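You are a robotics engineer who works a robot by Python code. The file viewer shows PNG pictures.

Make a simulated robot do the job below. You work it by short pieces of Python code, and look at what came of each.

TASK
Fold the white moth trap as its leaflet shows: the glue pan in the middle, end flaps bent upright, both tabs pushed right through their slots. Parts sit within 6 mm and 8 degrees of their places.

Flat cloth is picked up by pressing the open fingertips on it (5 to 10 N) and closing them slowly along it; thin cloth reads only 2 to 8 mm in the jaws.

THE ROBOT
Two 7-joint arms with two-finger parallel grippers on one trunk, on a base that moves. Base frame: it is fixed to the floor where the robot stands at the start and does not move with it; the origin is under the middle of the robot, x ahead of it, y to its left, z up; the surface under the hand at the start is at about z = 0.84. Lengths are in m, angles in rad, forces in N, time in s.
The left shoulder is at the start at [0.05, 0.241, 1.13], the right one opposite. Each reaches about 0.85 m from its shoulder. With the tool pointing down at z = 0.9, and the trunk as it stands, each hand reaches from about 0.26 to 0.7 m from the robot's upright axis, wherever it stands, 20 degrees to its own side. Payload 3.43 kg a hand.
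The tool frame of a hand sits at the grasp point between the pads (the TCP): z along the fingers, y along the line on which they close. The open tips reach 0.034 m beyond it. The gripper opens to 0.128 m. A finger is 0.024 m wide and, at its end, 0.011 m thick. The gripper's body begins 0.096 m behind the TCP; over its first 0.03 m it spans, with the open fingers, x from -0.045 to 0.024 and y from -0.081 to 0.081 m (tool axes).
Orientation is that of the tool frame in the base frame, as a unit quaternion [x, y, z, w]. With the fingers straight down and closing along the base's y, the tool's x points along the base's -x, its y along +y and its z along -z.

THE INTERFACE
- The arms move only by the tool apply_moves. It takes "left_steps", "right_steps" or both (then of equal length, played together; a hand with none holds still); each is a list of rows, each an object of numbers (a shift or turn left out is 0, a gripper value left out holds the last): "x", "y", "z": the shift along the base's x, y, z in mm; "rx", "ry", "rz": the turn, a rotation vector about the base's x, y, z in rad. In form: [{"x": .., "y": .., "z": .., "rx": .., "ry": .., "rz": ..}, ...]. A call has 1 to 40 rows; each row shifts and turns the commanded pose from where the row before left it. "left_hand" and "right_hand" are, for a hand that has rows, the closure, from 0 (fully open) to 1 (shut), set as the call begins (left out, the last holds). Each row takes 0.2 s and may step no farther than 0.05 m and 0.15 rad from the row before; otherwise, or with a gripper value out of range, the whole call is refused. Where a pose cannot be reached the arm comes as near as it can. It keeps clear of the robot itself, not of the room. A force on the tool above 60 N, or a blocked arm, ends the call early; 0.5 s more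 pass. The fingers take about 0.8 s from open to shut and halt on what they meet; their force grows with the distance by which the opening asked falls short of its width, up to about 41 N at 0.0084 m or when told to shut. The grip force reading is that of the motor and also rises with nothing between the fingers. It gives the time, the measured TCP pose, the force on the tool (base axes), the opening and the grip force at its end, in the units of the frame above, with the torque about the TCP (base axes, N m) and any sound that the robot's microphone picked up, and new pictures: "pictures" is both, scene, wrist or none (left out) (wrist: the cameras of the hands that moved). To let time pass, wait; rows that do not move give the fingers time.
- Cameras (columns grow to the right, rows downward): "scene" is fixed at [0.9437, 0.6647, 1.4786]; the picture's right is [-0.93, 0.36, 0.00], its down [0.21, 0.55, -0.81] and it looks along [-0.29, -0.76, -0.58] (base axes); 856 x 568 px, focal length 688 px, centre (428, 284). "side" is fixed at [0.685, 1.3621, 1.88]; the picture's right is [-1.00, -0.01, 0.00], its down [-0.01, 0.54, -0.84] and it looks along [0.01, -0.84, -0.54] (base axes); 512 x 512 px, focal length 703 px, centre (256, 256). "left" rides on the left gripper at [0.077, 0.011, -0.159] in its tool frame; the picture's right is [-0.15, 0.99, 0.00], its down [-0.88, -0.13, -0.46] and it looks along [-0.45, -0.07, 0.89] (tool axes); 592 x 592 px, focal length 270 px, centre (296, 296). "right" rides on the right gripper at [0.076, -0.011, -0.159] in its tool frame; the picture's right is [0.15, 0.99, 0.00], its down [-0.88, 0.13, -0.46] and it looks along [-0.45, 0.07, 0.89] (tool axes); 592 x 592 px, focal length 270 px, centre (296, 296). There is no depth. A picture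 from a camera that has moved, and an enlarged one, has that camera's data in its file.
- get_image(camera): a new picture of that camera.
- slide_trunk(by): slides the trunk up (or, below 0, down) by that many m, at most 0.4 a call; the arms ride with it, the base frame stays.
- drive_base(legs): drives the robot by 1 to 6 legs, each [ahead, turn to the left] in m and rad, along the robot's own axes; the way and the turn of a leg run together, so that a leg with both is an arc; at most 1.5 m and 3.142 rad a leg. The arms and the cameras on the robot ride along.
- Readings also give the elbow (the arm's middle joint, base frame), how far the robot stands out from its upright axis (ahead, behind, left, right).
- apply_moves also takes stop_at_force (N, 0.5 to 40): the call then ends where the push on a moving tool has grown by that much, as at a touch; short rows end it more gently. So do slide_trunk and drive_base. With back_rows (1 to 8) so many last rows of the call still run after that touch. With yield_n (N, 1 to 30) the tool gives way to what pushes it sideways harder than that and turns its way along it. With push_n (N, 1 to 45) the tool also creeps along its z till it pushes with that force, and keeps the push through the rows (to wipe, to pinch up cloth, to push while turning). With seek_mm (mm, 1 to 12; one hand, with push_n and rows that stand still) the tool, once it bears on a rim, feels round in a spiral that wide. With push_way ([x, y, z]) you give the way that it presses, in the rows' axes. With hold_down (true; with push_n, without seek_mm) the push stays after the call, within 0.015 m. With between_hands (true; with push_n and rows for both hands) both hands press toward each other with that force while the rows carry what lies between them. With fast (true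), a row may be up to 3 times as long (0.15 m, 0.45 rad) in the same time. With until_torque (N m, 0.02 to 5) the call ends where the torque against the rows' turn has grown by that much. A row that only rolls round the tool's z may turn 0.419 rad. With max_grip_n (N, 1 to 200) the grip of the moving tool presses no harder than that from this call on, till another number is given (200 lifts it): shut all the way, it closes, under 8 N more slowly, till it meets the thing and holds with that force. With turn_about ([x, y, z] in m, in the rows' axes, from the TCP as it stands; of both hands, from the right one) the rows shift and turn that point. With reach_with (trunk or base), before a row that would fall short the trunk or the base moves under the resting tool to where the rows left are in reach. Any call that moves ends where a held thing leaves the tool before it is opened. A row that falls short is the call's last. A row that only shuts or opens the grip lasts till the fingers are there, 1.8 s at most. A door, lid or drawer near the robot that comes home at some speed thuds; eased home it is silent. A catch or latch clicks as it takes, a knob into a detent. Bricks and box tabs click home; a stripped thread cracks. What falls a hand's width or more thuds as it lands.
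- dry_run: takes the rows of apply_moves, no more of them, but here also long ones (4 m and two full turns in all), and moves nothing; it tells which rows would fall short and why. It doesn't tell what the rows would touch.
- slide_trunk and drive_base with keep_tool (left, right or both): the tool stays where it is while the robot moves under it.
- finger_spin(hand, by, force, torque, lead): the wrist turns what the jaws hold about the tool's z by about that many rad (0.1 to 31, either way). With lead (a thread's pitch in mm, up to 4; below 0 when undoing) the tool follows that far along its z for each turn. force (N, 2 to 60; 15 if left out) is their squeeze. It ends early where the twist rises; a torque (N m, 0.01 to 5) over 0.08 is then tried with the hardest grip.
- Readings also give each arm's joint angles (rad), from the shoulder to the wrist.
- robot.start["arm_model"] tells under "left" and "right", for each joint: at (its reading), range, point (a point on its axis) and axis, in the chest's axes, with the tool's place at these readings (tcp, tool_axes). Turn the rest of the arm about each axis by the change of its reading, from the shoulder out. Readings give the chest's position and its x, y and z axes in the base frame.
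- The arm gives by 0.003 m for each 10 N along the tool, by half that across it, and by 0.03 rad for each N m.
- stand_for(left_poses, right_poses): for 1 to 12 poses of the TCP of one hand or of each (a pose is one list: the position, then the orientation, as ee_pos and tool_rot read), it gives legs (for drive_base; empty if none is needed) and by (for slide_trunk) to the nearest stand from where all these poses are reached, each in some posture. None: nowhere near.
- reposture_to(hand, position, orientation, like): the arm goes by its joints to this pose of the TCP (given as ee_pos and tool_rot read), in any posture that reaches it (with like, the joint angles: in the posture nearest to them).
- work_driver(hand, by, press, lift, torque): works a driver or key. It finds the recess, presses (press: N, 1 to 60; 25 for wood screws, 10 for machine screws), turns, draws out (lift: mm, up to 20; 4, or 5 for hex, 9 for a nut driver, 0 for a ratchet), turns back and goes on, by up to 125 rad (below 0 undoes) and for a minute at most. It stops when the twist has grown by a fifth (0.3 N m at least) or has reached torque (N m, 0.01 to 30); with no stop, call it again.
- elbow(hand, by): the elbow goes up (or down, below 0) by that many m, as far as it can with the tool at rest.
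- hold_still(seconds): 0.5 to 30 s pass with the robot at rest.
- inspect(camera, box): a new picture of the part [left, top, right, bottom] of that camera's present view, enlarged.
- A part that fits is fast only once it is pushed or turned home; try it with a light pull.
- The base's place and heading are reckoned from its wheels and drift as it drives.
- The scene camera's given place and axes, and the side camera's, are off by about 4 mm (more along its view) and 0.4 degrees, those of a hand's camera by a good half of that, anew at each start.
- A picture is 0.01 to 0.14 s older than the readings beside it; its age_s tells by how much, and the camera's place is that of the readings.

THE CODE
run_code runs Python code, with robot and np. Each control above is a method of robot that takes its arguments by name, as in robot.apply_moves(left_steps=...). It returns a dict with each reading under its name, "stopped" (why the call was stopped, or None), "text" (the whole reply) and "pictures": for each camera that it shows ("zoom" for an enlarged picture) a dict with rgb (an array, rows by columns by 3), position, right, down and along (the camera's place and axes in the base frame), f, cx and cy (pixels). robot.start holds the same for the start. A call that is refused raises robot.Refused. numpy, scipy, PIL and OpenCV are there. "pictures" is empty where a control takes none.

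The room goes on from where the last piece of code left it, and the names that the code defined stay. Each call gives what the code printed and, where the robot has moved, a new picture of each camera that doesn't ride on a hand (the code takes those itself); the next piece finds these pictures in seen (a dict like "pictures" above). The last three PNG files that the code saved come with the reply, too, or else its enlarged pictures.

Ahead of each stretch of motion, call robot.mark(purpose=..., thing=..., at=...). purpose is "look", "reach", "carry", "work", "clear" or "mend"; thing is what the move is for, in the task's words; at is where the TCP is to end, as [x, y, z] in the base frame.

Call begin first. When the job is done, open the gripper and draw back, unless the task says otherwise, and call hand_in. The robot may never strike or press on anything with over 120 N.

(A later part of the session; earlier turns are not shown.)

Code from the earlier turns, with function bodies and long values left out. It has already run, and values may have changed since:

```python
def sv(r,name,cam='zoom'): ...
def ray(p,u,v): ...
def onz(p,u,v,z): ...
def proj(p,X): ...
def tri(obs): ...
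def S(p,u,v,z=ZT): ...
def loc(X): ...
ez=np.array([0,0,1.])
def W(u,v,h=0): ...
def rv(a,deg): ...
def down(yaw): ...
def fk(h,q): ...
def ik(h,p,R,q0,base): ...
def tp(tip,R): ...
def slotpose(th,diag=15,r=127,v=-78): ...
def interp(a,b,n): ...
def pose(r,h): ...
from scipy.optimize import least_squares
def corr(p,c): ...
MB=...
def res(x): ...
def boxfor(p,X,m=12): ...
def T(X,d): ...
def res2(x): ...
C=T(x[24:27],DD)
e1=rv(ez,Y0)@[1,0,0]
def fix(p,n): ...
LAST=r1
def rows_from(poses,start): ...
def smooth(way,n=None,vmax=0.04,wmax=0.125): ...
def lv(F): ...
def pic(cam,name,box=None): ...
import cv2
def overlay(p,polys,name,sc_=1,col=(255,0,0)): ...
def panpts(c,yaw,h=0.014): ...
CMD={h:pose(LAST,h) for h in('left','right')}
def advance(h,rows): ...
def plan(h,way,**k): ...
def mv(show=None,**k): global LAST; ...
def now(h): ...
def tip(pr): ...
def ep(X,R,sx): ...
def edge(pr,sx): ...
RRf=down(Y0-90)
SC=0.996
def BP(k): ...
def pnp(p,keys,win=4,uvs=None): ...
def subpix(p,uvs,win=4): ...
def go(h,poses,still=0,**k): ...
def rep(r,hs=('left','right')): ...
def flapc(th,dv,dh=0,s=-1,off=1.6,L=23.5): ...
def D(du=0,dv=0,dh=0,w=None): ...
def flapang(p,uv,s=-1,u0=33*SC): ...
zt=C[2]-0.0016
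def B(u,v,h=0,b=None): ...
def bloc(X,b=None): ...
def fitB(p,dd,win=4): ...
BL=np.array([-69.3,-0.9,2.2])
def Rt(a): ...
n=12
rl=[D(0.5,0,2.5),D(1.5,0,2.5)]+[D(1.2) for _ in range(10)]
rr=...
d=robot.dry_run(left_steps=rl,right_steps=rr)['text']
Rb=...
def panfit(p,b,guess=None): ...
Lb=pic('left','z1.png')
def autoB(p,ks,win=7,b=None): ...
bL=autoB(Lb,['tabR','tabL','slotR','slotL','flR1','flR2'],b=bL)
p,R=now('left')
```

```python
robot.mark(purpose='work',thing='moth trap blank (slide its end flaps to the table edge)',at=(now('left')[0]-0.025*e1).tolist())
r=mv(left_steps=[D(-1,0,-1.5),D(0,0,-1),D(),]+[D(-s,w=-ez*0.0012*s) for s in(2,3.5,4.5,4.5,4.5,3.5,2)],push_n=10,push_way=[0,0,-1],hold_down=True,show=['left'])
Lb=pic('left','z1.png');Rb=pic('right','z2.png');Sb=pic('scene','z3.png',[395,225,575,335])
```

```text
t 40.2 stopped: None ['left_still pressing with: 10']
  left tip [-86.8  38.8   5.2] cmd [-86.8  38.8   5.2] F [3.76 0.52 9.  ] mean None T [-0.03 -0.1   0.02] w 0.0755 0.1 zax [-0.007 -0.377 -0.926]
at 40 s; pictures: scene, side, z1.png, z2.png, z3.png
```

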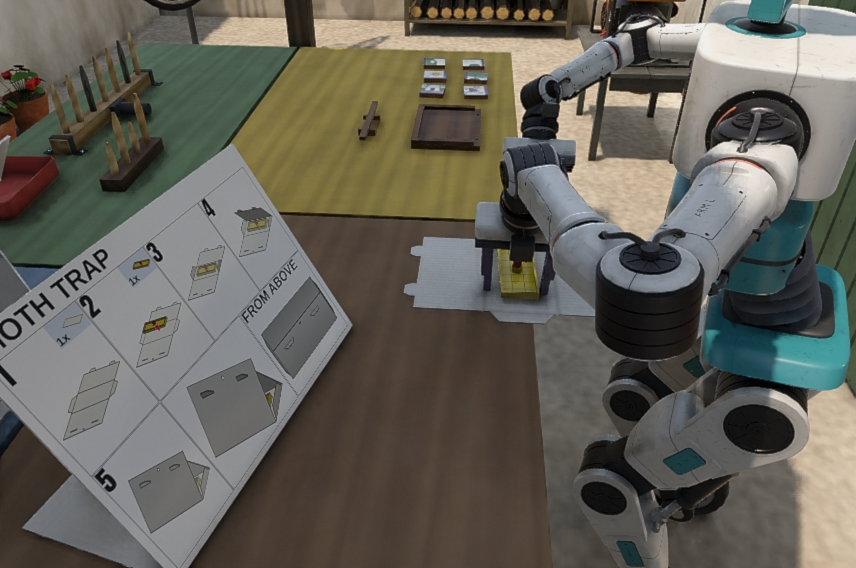

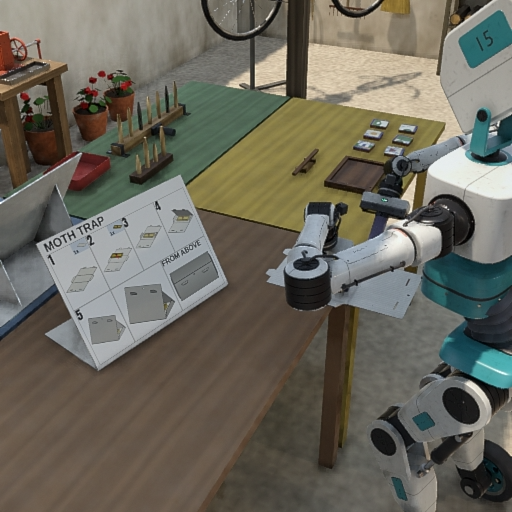

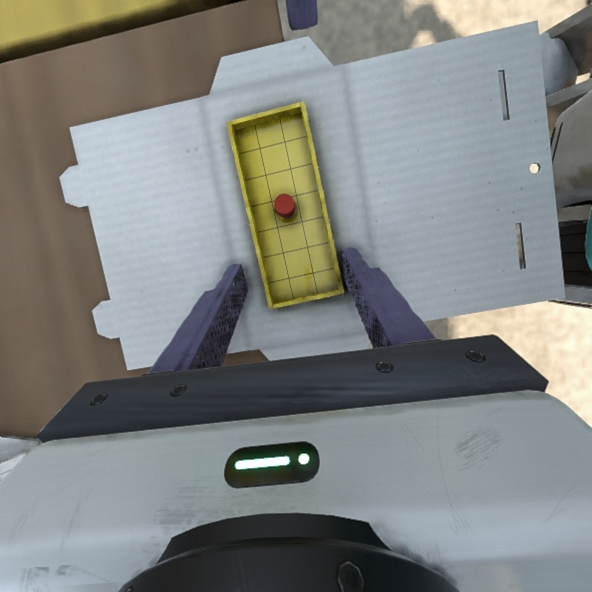

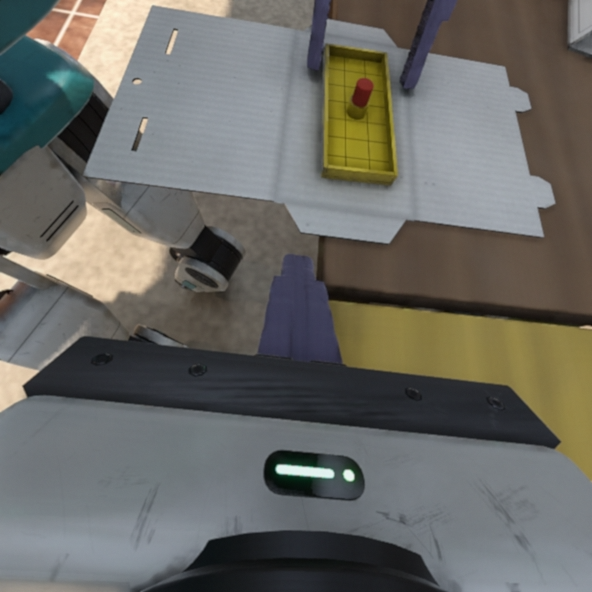

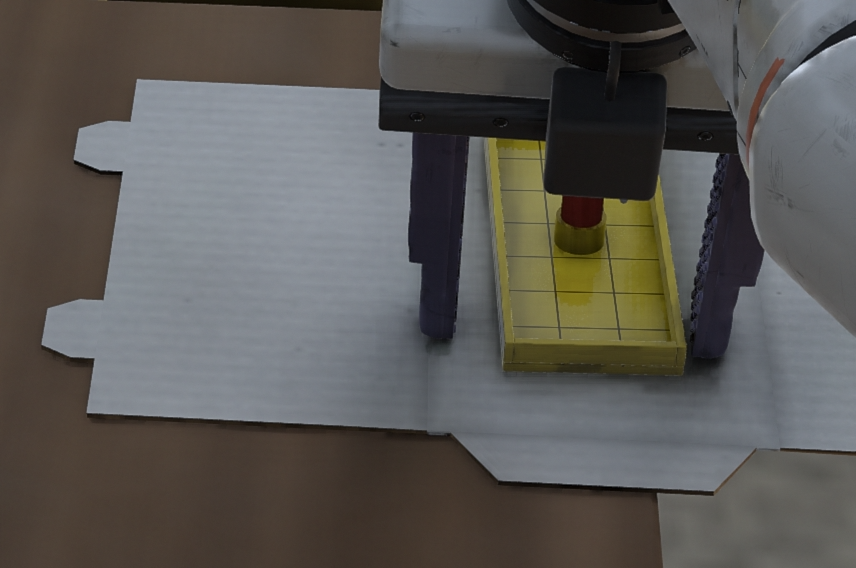

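```python
BL=np.array([-91,-3,0.7])
bL=fitB(Lb,dict(tabR=(70,127),tabL=(127,370),slotR=(537,21),slotL=(563,299),flR1=(221,58),flR2=(308,36)));panfit(Lb,bL)
bR=fitB(Rb,dict(tabR=(543,237),tabL=(504,66),slotR=(84,176),slotL=(152,6),flR1=(389,243),flR2=(301,233)))
bS=fitB(Sb,dict(tabR=(137,80),tabL=(87,413),flL1=(499,480),flL2=(713,491)))
p,R=now('right');print('R edge in blank',bloc(p+R@[.012,0,.034],bR),edge((p,R),1),edge(CMD['right'],1))
print('table edge in blank',bloc(onz(Rb,324,240,zt),bR),bloc(onz(Lb,284,40,zt+bL[3]/1000),bL),bloc(onz(Sb,657,495,zt),bS))
zL=pic('left','z1.png',[190,0,350,130]);zR=pic('right','z2.png',[260,170,420,320])
```

```text
blank [-91.9846  -1.2765   0.9088  -2.2837] 4.23
pan 3.8 -2.9 size 59.0 141.5 ang 2.4
blank [-93.6243  -1.2727   0.9295  -0.7904] 0.56
blank [-94.1956  -2.982    1.0097   0.4092] 0.72
R edge in blank [ -32.8 -138.4   -8.1] [-124.2 -140.2   -8.1] [-124. -138.   -8.]
table edge in blank [ -15.6 -127.2   -1.6] [ -15.7 -126.9   -3.9] [-15.6 124.3  -1.6]
at 40 s; pictures: z1.png, z2.png
```

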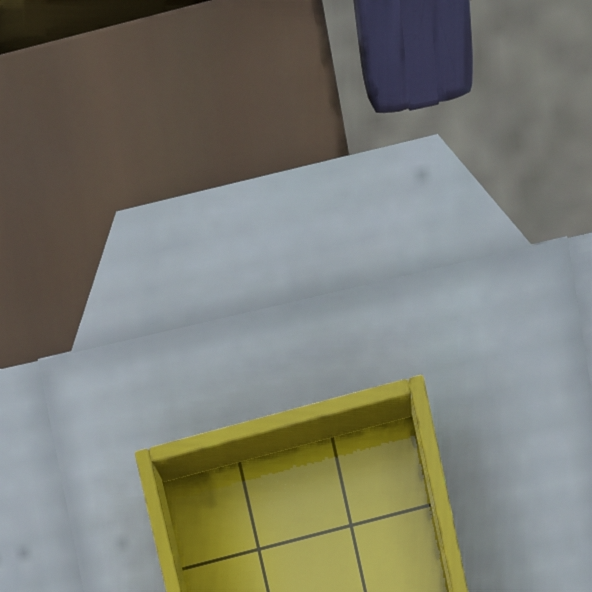

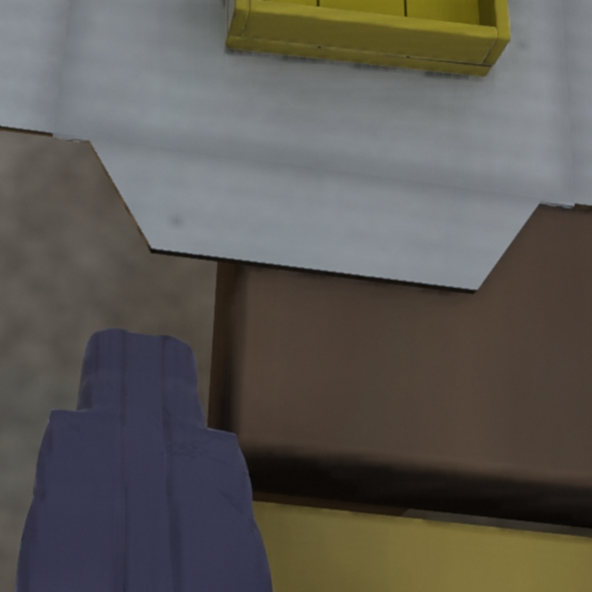

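```python
BL=bR[:3].copy();CMD['right']=now('right');R45=CMD['right'][1]
def farc(th,s,u=-30.5,r=17.5,dh=0):
    t=np.radians(th);return B(u,s*(100.3+r*np.cos(t)+0.85*np.sin(t)),dh-0.85+r*np.sin(t)-0.85*np.cos(t))
def flapang(p,uv,s,u0,b):
    ths=np.radians(np.arange(-5,160,0.25));X=np.array([B(u0,s*(100.3+23.5*np.cos(t)-0.85*np.sin(t)),b[3]-0.85+23.5*np.sin(t)+0.85*np.cos(t),b) for t in ths])
    e=np.linalg.norm(proj(p,X)-uv,axis=1);return round(np.degrees(ths[e.argmin()]),1),round(e.min(),1)
P=[B(-31.5,-132,-9),B(-30.5,-122,-9)]+[farc(t,-1,dh=-0.8) for t in(-18,0,18,36,54,72,88,100,106)]
robot.mark(purpose='work',thing='right end flap',at=ep(P[-1],R45,1)[0].tolist())
r=go('right',[ep(X,R45,1) for X in P],still=2)
zL=pic('left','z1.png',[190,0,350,130]);zR=pic('right','z2.png',[260,190,420,340])
```

```text
t 42.8 stopped: None ['left_still pressing with: 10']
  left tip [-87.7  39.1   5.2] cmd [-86.8  38.8   5.2] F [ 1.43 -1.08  9.4 ] mean [1.24 0.09 9.08] T [-0.02 -0.08 -0.09] w 0.0755 0.0 zax [-0.012 -0.375 -0.927]
  right tip [-123.2 -106.     6.4] cmd [-122.6 -106.5    6.9] F [ 1.51 -1.71  0.6 ] mean [ 0.65 -2.12  0.88] T [-0.03 -0.   -0.01] w 0.0 29.1 zax [ 0.003  0.708 -0.706]
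at 43 s; pictures: scene, side, z1.png, z2.png
```

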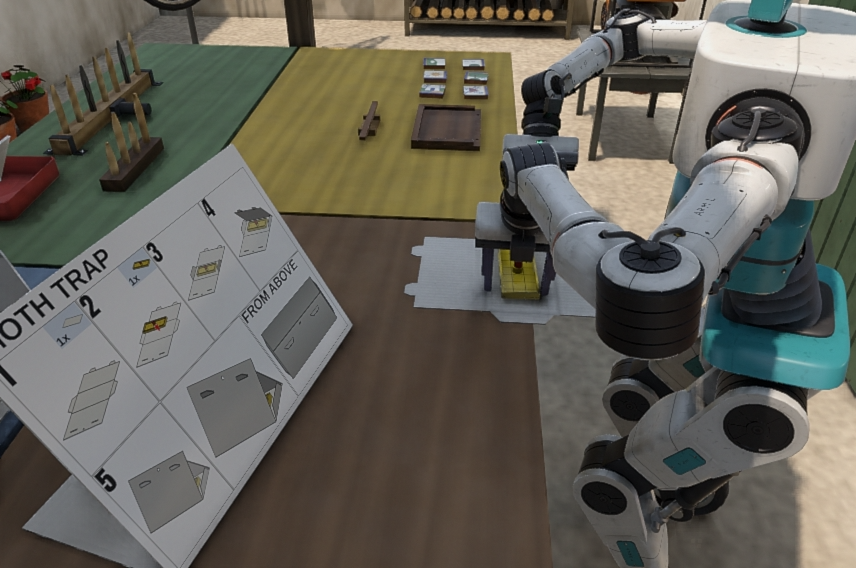

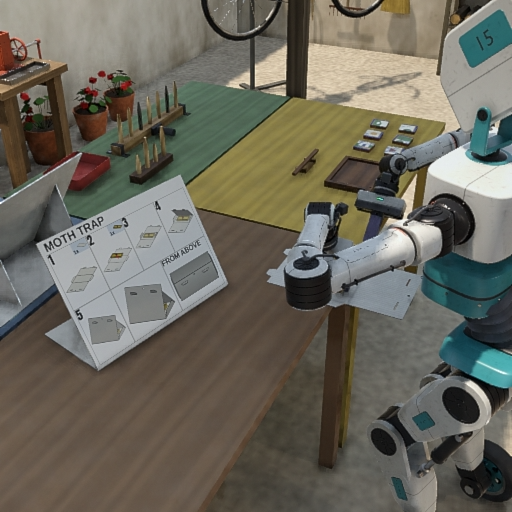

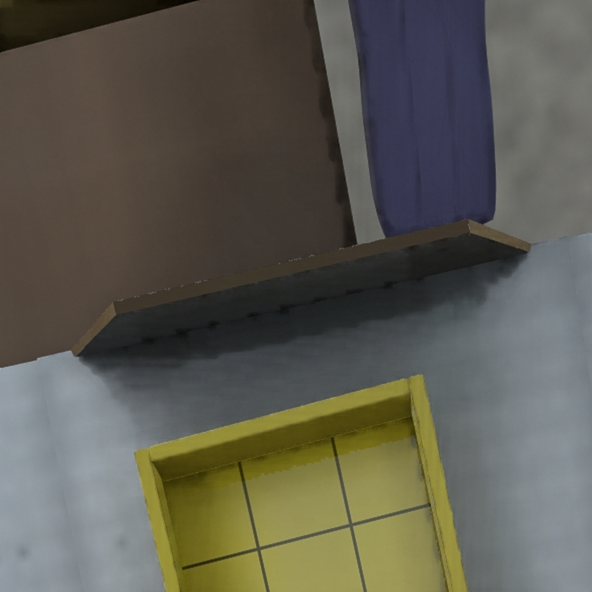

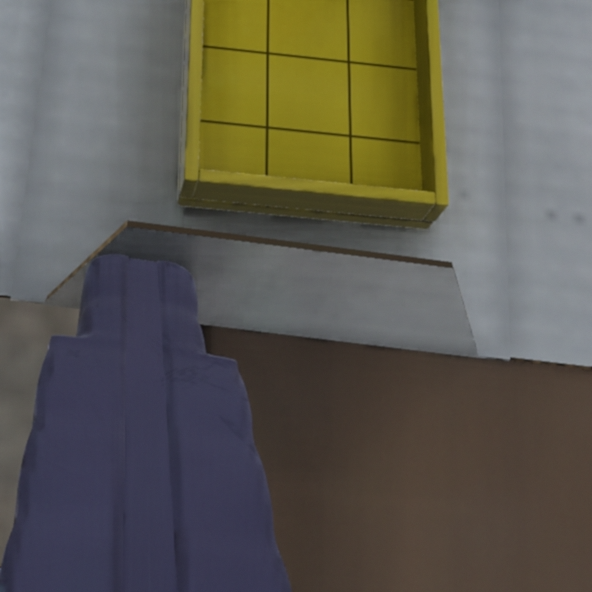

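```python
KS=['tabR','tabL','slotR','slotL']
Lb=pic('left',None);bL=autoB(Lb,KS,b=bL);Rb=pic('right',None);bR=autoB(Rb,KS,b=bR)
print('bent',flapang(zL,(117,313),-1,33,bL),flapang(zL,(470,232),-1,-33,bL),flapang(zR,(453,262),-1,33,bR),flapang(zR,(127,221),-1,-33,bR))
robot.mark(purpose='clear',thing='right end flap',at=ep(B(-30.5,-107,17.5),R45,1)[0].tolist())
r=go('right',[ep(X,R45,1) for X in[farc(95,-1),B(-30.5,-104,17),B(-30.5,-108,17)]],still=0)
Lb=pic('left',None);bL=autoB(Lb,KS,b=bL);Rb=pic('right',None);bR=autoB(Rb,KS,b=bR)
zL=pic('left','z1.png',[190,0,350,130]);zR=pic('right','z2.png',[260,190,420,340])
```

```text
blank [-92.3584  -0.2205   0.543   -2.2714] 6.75
blank [-95.4158  -1.0902   0.7635  -0.3044] 0.56
bent (np.float64(110.8), np.float64(6.5)) (np.float64(110.5), np.float64(6.2)) (np.float64(114.2), np.float64(3.1)) (np.float64(114.8), np.float64(1.2))
t 43.9 stopped: None ['left_still pressing with: 10']
  left tip [-87.6  39.1   5.2] cmd [-86.8  38.8   5.2] F [1.84 0.57 9.2 ] mean None T [ 0.01 -0.04 -0.07] w 0.0755 0.0 zax [-0.01  -0.376 -0.927]
  right tip [-123.  -117.7    8.9] cmd [-122.5 -118.2    8.5] F [ 0.67  0.44 -0.8 ] mean None T [0.   0.04 0.  ] w 0.0 29.6 zax [ 0.003  0.708 -0.706]
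blank [-93.7852   0.7097   0.6665  -0.9351] 13.11
blank [-95.4518  -1.5889   0.9854  -0.4377] 1.07
at 44 s; pictures: scene, side, z1.png, z2.png
```

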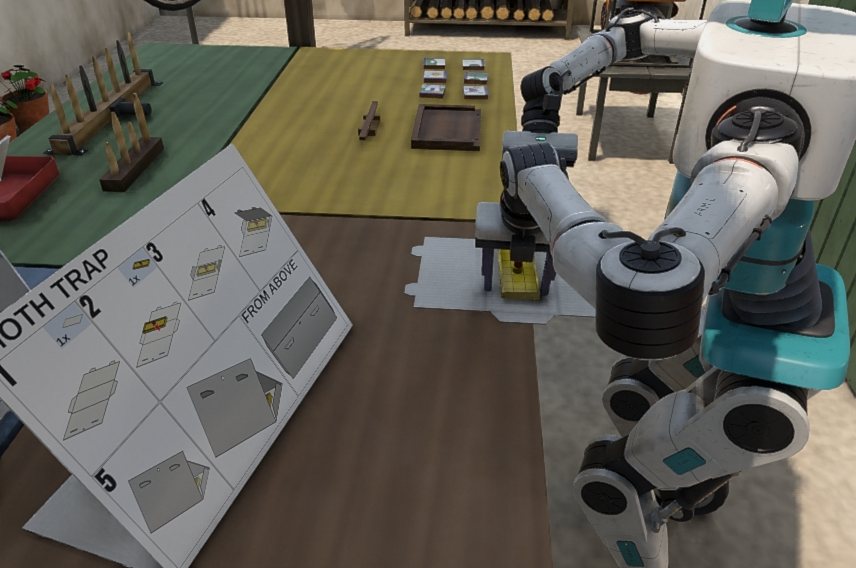

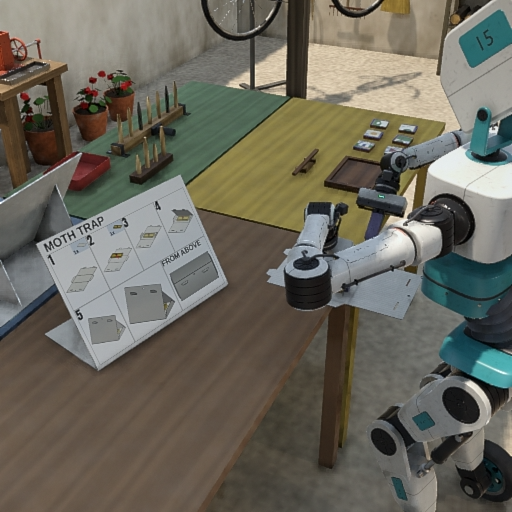

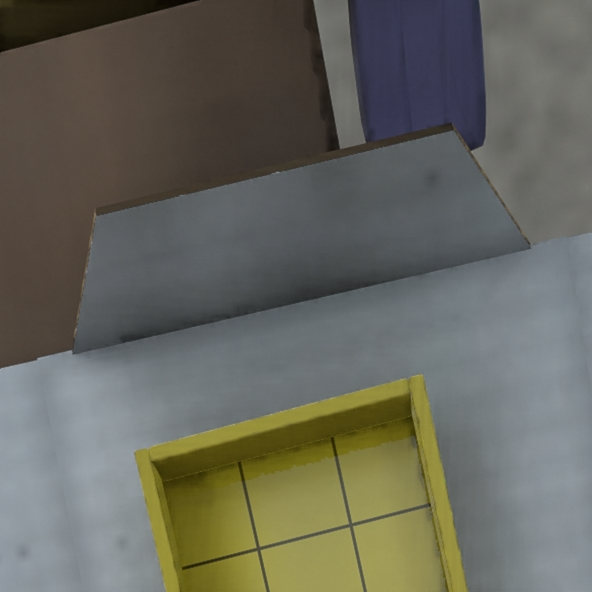

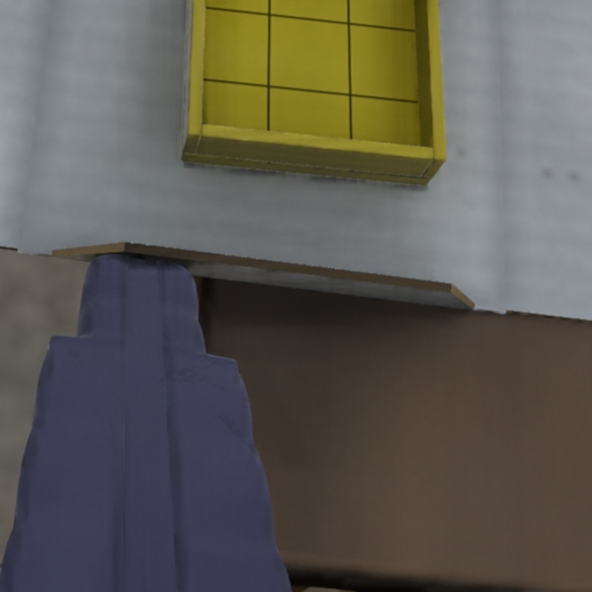

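```python
def fang(p,root,tips,s,b,L=23.5):
    # root,tips: (far,near) pixels on the same face
    def f(x):
        t=np.radians(x[0]);X=[B(x[1]+a*47.6,x[2]+s*100,b[3]-0.8,b) for a in(1,-1)]+[B(x[1]+a*32.9,x[2]+s*(100+L*np.cos(t)),b[3]-0.8+L*np.sin(t),b) for a in(1,-1)]
        return (proj(p,np.array(X))-np.array(list(root)+list(tips))).ravel()
    so=least_squares(f,[90,0,0]);return np.round(so.x,1),round(so.cost,1)
print(fang(zL,[(75,352),(529,247)],[(96,214),(452,130)],-1,bL),fang(zR,[(476,304),(54,249)],[(452,283),(126,242)],-1,bR))
print('bent',fang(zL,[(77,356),(531,251)],[(117,313),(470,232)],-1,bL))
p,R=now('right');print(bloc(p+R@[.012,0,.034],bR))
z_=pic('right','z2.png',[270,228,330,288])
```

```text
(array([72.9,  0.1, -0.9]), np.float64(14.2)) (array([71.5, -0.6,  1.8]), np.float64(5.0))
bent (array([112.5,  -0.2,  -0.1]), np.float64(12.7))
[ -30.  -107.3   18.2]
at 44 s; pictures: z2.png
```

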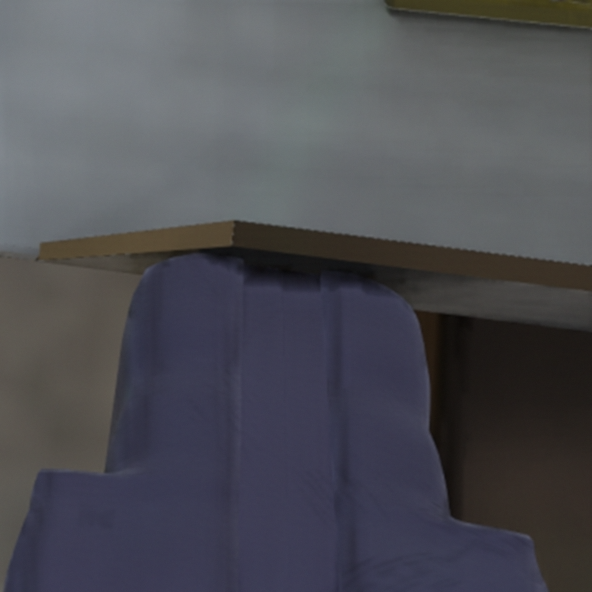

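```python
r=go('right',[ep(X,R45,1) for X in[B(-30.5,-112,16),B(-30.5,-116,14.5)]],still=0,show=['right'])
zL=pic('left','z1.png',[190,0,350,130]);zR=pic('right','z2.png',[260,170,420,320])
```

```text
t 45.1 stopped: None ['left_still pressing with: 10']
  right tip [-122.6 -123.5    4.5] cmd [-122.3 -126.2    6. ] F [-0.19 -2.1  -0.5 ] mean None T [-0.01  0.02  0.05] w 0.0 28.6 zax [-0.     0.709 -0.705]
at 45 s; pictures: scene, side, z1.png, z2.png
```

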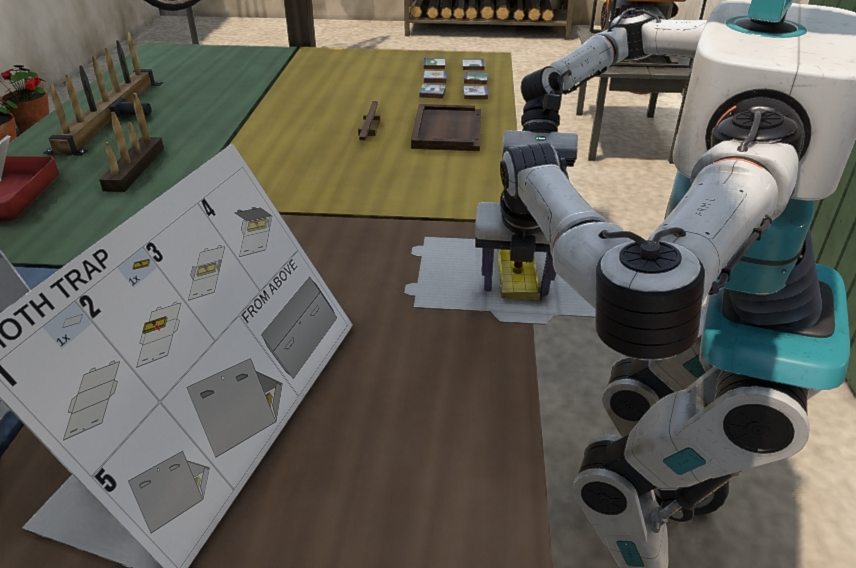

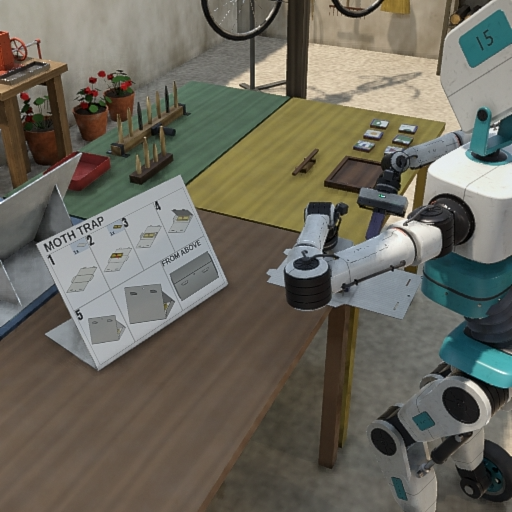

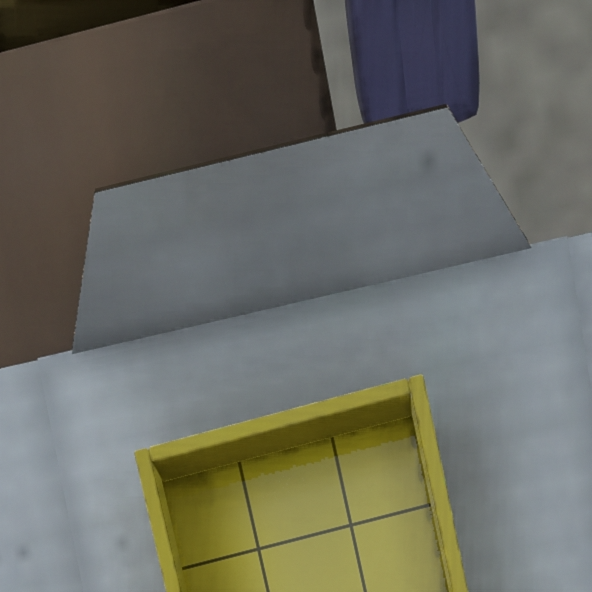

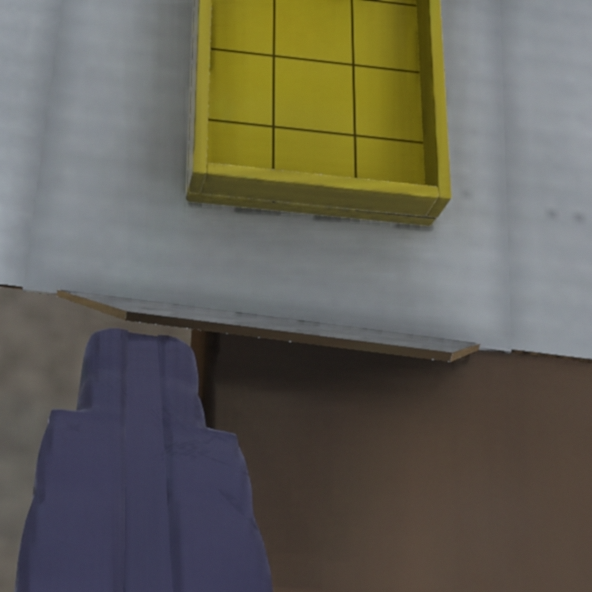

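```python
print(fang(zL,[(73,352),(530,247)],[(94,192),(447,107)],-1,bL),fang(zR,[(480,344),(62,289)],[(452,353),(126,311)],-1,bR))
def RtB(a): return rv(ez,BL[2])@Rt(a)
robot.mark(purpose='work',thing='right end flap',at=ep(farc(141,-1,-12),RtB(15),1)[0].tolist())
PP=[ep(B(-26,-114,17),RtB(40),1),ep(B(-17,-112,17),RtB(33),1),ep(farc(62,-1,-12),RtB(26),1),ep(farc(82,-1,-12),RtB(20),1),ep(farc(103,-1,-12),RtB(16),1),ep(farc(121,-1,-12),RtB(15),1),ep(farc(134,-1,-12),RtB(15),1),ep(farc(139,-1,-12),RtB(15),1)]
r=go('right',PP,still=2)
zL=pic('left','z1.png',[190,0,350,130]);zR=pic('right','z2.png',[235,190,395,340])
```

```text
(array([56.3,  0.2, -1. ]), np.float64(3.7)) (array([55. ,  1.5,  1.3]), np.float64(12.7))
t 47.2 stopped: None ['left_still pressing with: 10']
  left tip [-88.6  42.2   4.4] cmd [-86.8  38.8   5.2] F [2.28 0.8  9.  ] mean [ 2.56 -0.3   9.51] T [-0.06 -0.06 -0.03] w 0.0755 0.1 zax [-0.007 -0.375 -0.927]
  right tip [-105.5 -100.1    8.6] cmd [-104.  -100.7    8.2] F [-0.5  -1.25  0.3 ] mean [-0.55 -1.02  1.17] T [0.03 0.06 0.  ] w 0.0 29.0 zax [-0.009  0.261 -0.965]
at 47 s; pictures: scene, side, z1.png, z2.png
```

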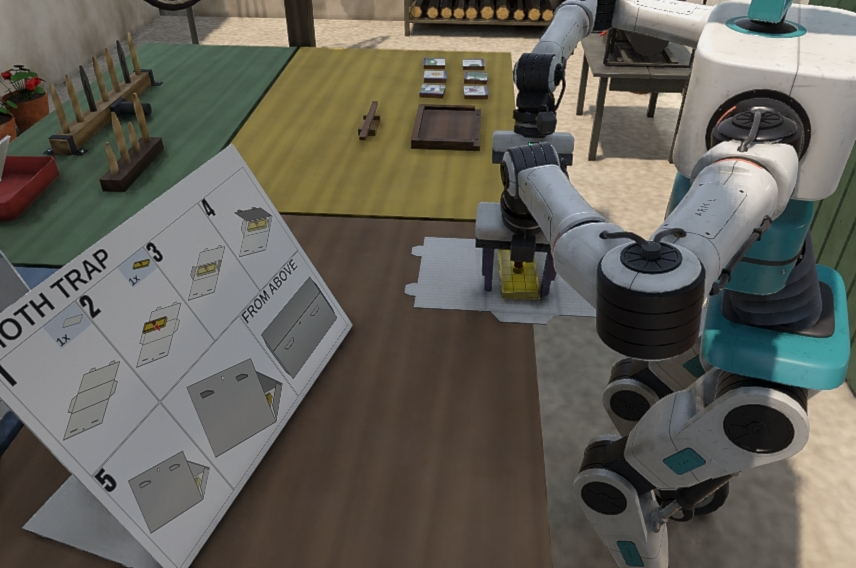

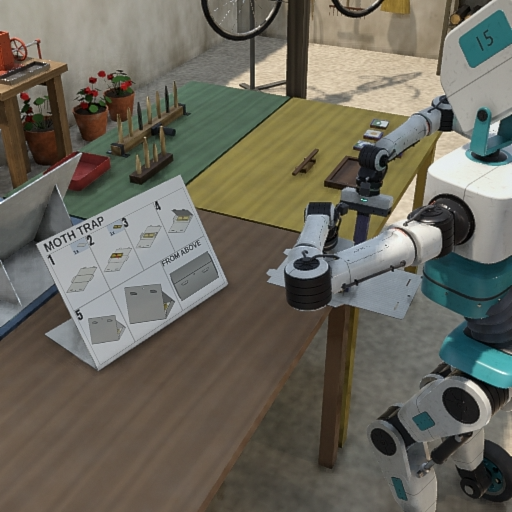

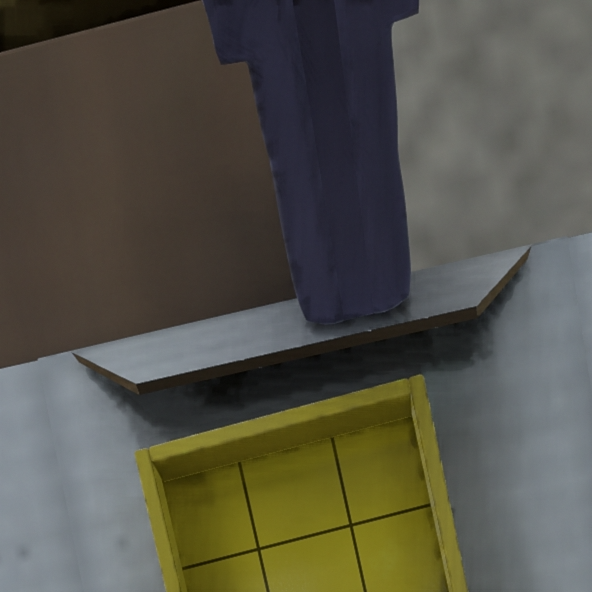

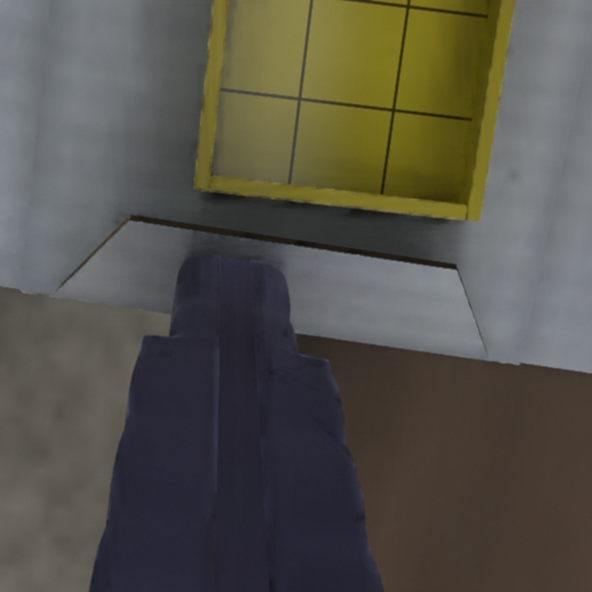

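```python
print('bent',fang(zL,[(73,352),(530,246)],[(137,383),(477,307)],-1,bL))
robot.mark(purpose='clear',thing='right end flap',at=ep(B(-12,-107,20),RtB(15),1)[0].tolist())
r=go('right',[ep(X,RtB(15),1) for X in[farc(125,-1,-12),farc(103,-1,-12,18.5),B(-12,-104,19),B(-12,-108,20)]],show=['right'])
zL=pic('left','z1.png',[190,0,350,130]);zR=pic('right','z2.png',[235,170,395,320])
```

```text
bent (array([140.9,   0.5,  -1.3]), np.float64(12.1))
t 48.3 stopped: None ['left_still pressing with: 10']
  right tip [-103.9 -119.    16.7] cmd [-103.7 -121.    16.9] F [-0.05 -0.8   0.2 ] mean None T [-0.    0.01 -0.02] w 0.0 29.3 zax [-0.007  0.264 -0.965]
at 48 s; pictures: scene, side, z1.png, z2.png
```

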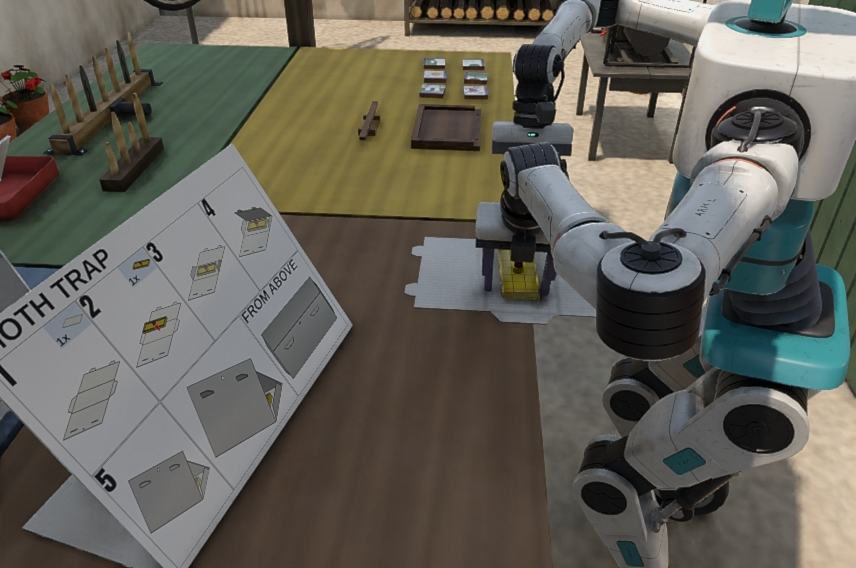

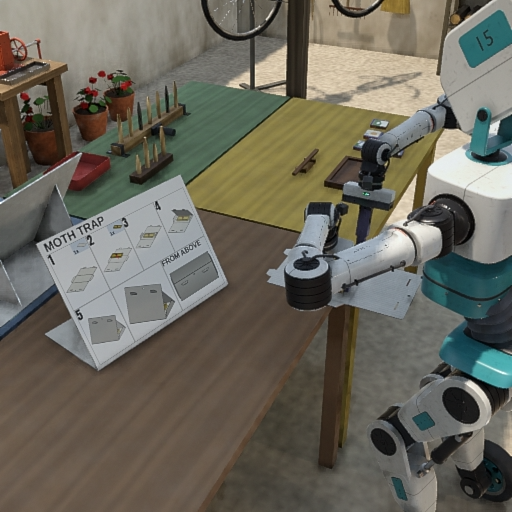

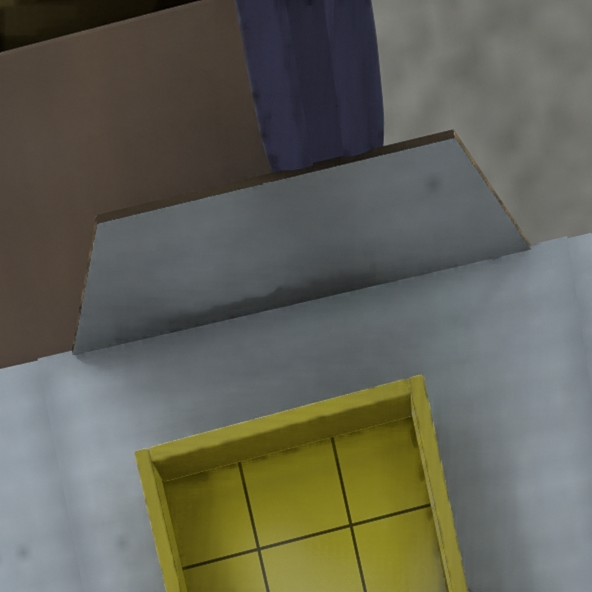

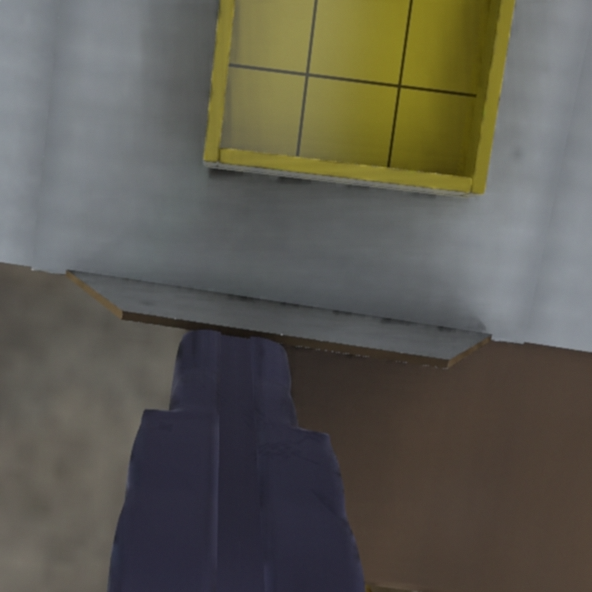

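```python
print(fang(zL,[(76,353),(528,248)],[(98,223),(454,138)],-1,bL))
r=go('right',[ep(B(-12,-112,19.5),RtB(15),1)],show=['right'])
zL=pic('left','z1.png',[190,0,350,130]);zR=pic('right','z2.png',[235,170,395,320])
```

```text
(array([77.3,  0.7, -1.1]), np.float64(33.8))
t 48.8 stopped: None ['left_still pressing with: 10']
  right tip [-104.7 -125.3   17. ] cmd [-103.6 -125.    16.4] F [-0.13  0.49 -0.2 ] mean None T [ 0.   -0.01  0.01] w 0.0 29.3 zax [-0.005  0.263 -0.965]
at 49 s; pictures: scene, side, z1.png, z2.png
```

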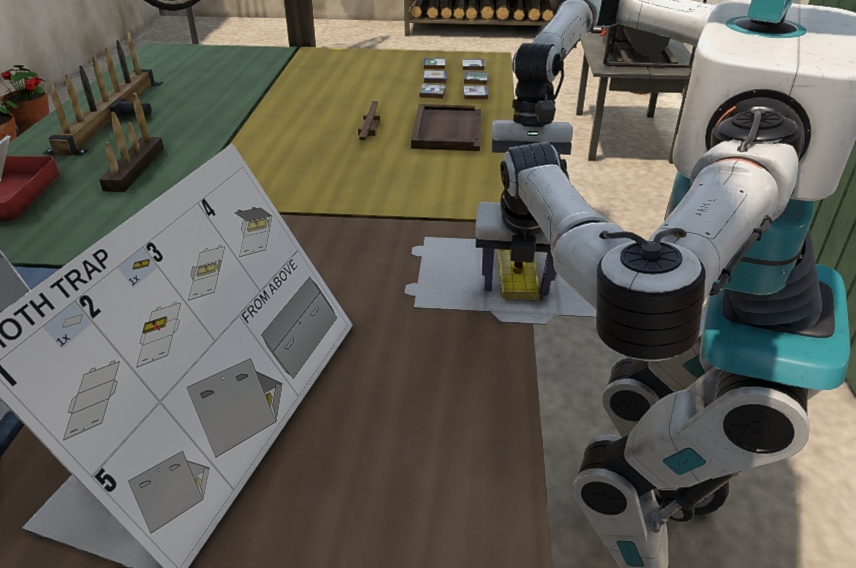

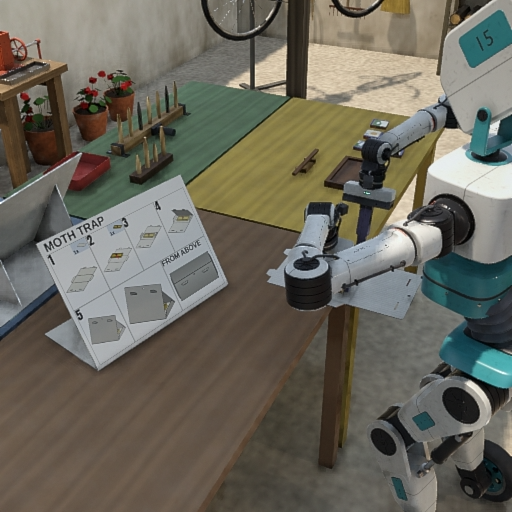

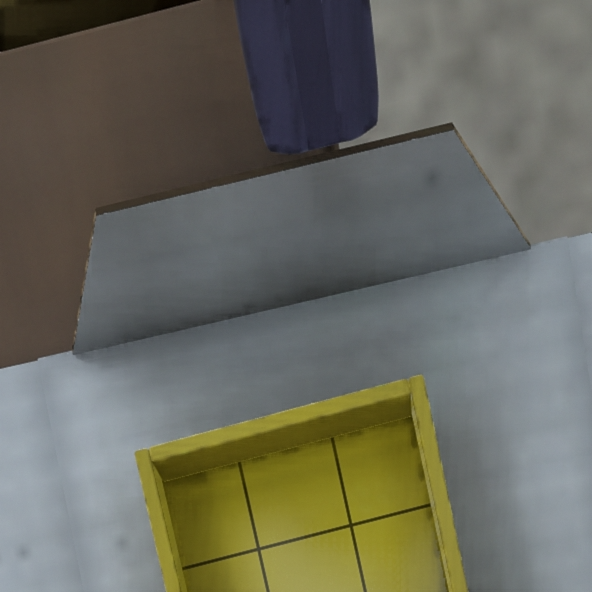

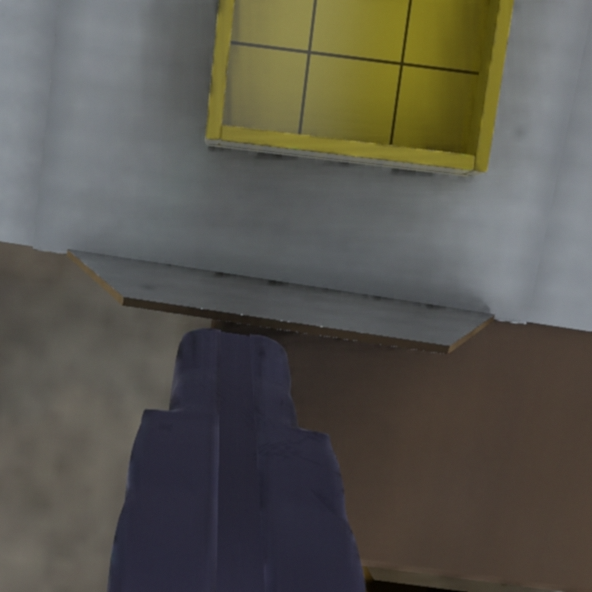

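```python
robot.mark(purpose='work',thing='right end flap',at=ep(farc(168,-1,-8),RtB(4),1)[0].tolist())
PP=[ep(farc(72,-1,-10,18),RtB(12),1),ep(farc(95,-1,-8),RtB(9),1),ep(farc(118,-1,-8),RtB(6),1)]+[ep(farc(t,-1,-8),RtB(4),1) for t in(136,149,157,163,167)]
rows=rows_from(PP,CMD['right']);d=robot.dry_run(right_steps=rows)['text'];print(d)
if 'every row' in d:
    r=go('right',PP,still=2,stop_at_force=7)
    zL=pic('left','z1.png',[190,0,350,130]);zR=pic('right','z2.png',[235,190,395,340])
```

```text
every row is in reach
t 51.5 stopped: None ['left_still pressing with: 10']
  left tip [-89.   42.2   4.4] cmd [-86.8  38.8   5.2] F [ 1.97 -0.59  8.9 ] mean [2.41 0.36 9.22] T [-0.02 -0.07 -0.01] w 0.0755 0.1 zax [-0.009 -0.376 -0.927]
  right tip [-100.3  -95.8    1.7] cmd [-100.1  -96.8    3.1] F [-0.67 -0.89  1.4 ] mean [-0.7  -1.17  1.09] T [ 0.01 -0.    0.01] w 0.0 28.7 zax [ 0.     0.07  -0.998]
at 52 s; pictures: scene, side, z1.png, z2.png
```

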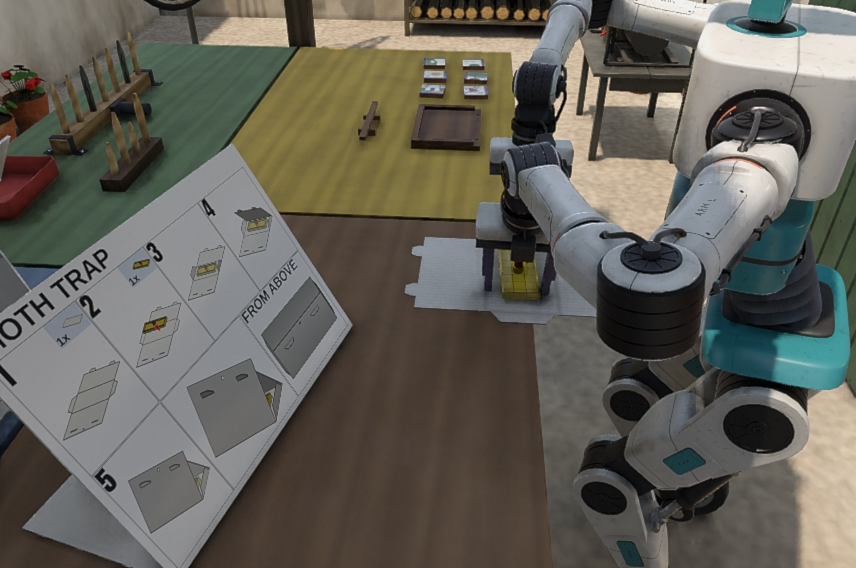

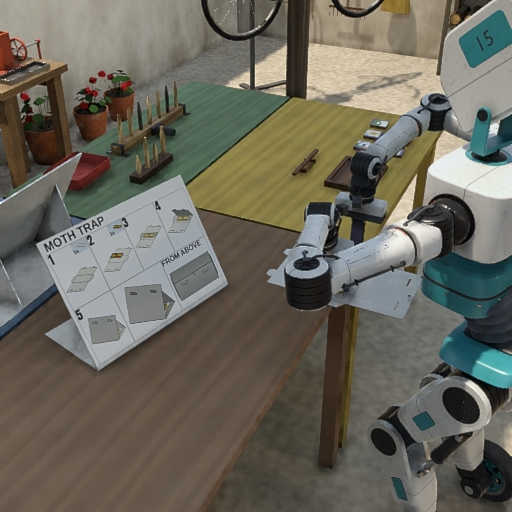

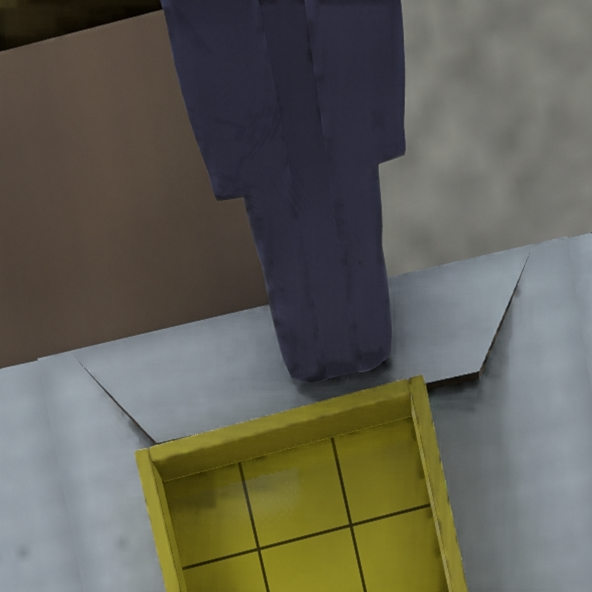

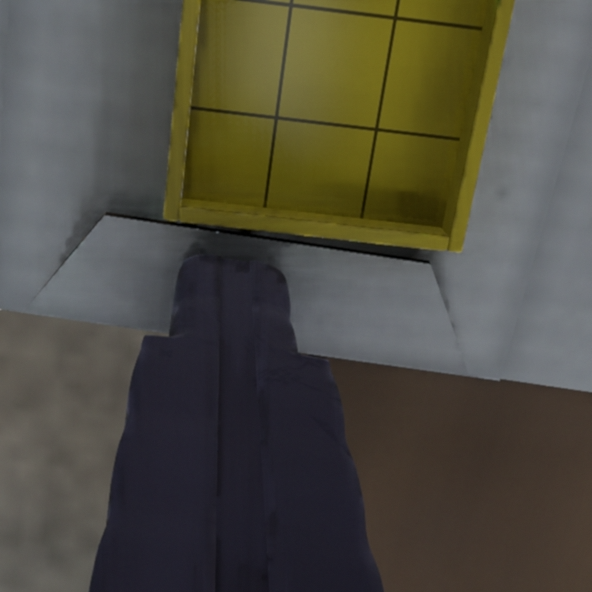

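```python
print('bent',fang(zL,[(73,352),(530,246)],[(159,447),(479,372)],-1,bL))
robot.mark(purpose='clear',thing='right end flap',at=ep(B(-4,-100,31),RtB(10),1)[0].tolist())
r=go('right',[ep(farc(150,-1,-8),RtB(4),1),ep(farc(122,-1,-8,19),RtB(6),1),ep(B(-6,-99,22),RtB(8),1),ep(B(-4,-100,32),RtB(10),1)],show=['right'])
zL=pic('left','z1.png',[190,0,350,130]);zR=pic('right','z2.png',[215,160,375,310])
```

```text
bent (array([172. ,   0.4,  -1.3]), np.float64(13.9))
t 52.7 stopped: None ['left_still pressing with: 10']
  right tip [ -98.  -111.1   30.9] cmd [ -95.8 -113.1   29.9] F [-0.04  0.09  0.2 ] mean None T [-0.02  0.    0.04] w 0.0 29.3 zax [-0.004  0.177 -0.984]
at 53 s; pictures: scene, side, z1.png, z2.png
```

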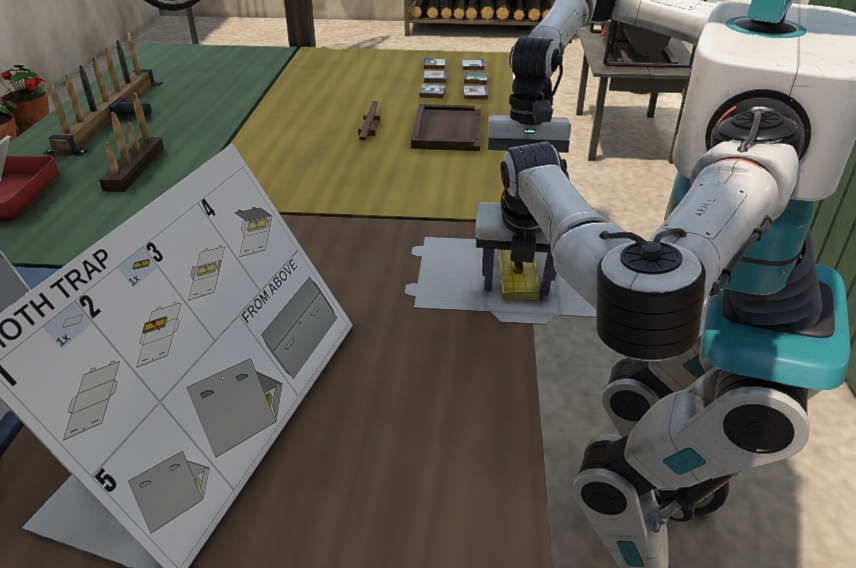

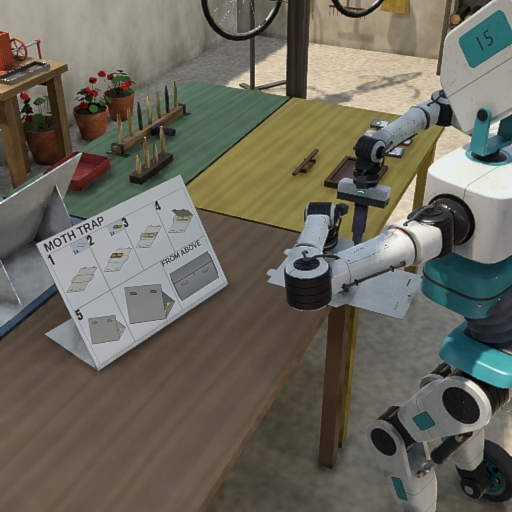

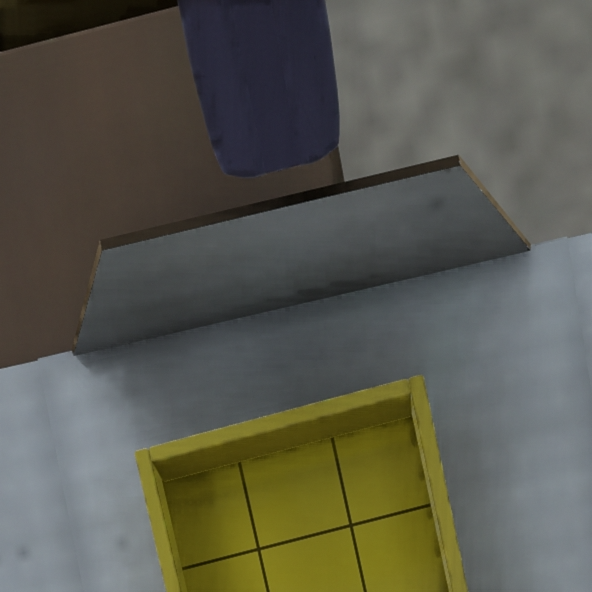

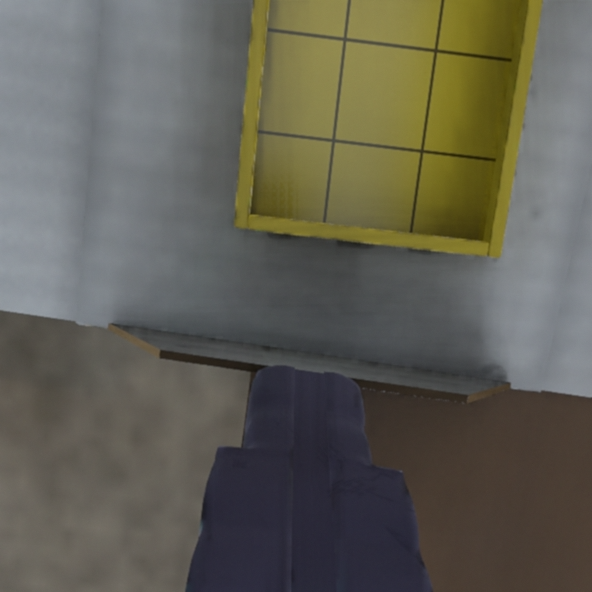

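```python
Lb=pic('left',None);bL=autoB(Lb,KS,b=np.r_[-93.5,1.5,0.7,-1.5]);Rb=pic('right',None);bR=autoB(Rb,KS,b=bR)
print(fang(zL,[(74,351),(530,246)],[(102,245),(459,160)],-1,bL),fang(zR,[(510,386),(110,326)],[(467,398),(160,354)],-1,bR))
for a,b in[((74,351),(510,386)),((530,246),(110,326)),((102,245),(467,398)),((459,160),(160,354))]:
    X,e=tri([(zL,*a),(zR,*b)]);print(bloc(X),e)
```

```text
blank [-93.8238   0.2181   0.4359  -1.8237] 2.89
blank [-95.8222  -2.3638   0.7931   0.016 ] 0.0
(array([88.4,  0.7, -1.5]), np.float64(9.5)) (array([87.6, -0.1,  0.3]), np.float64(2.1))
[  46.6 -101.5   -4.7] [0.7, 0.7]
[ -49.1 -101.2   -4.5] [1.2, 1.2]
[  31.9 -102.4   18.6] [0.8, 0.8]
[ -34.6 -102.6   18.3] [1.2, 1.2]
at 53 s; pictures: none, as the robot has not moved
```

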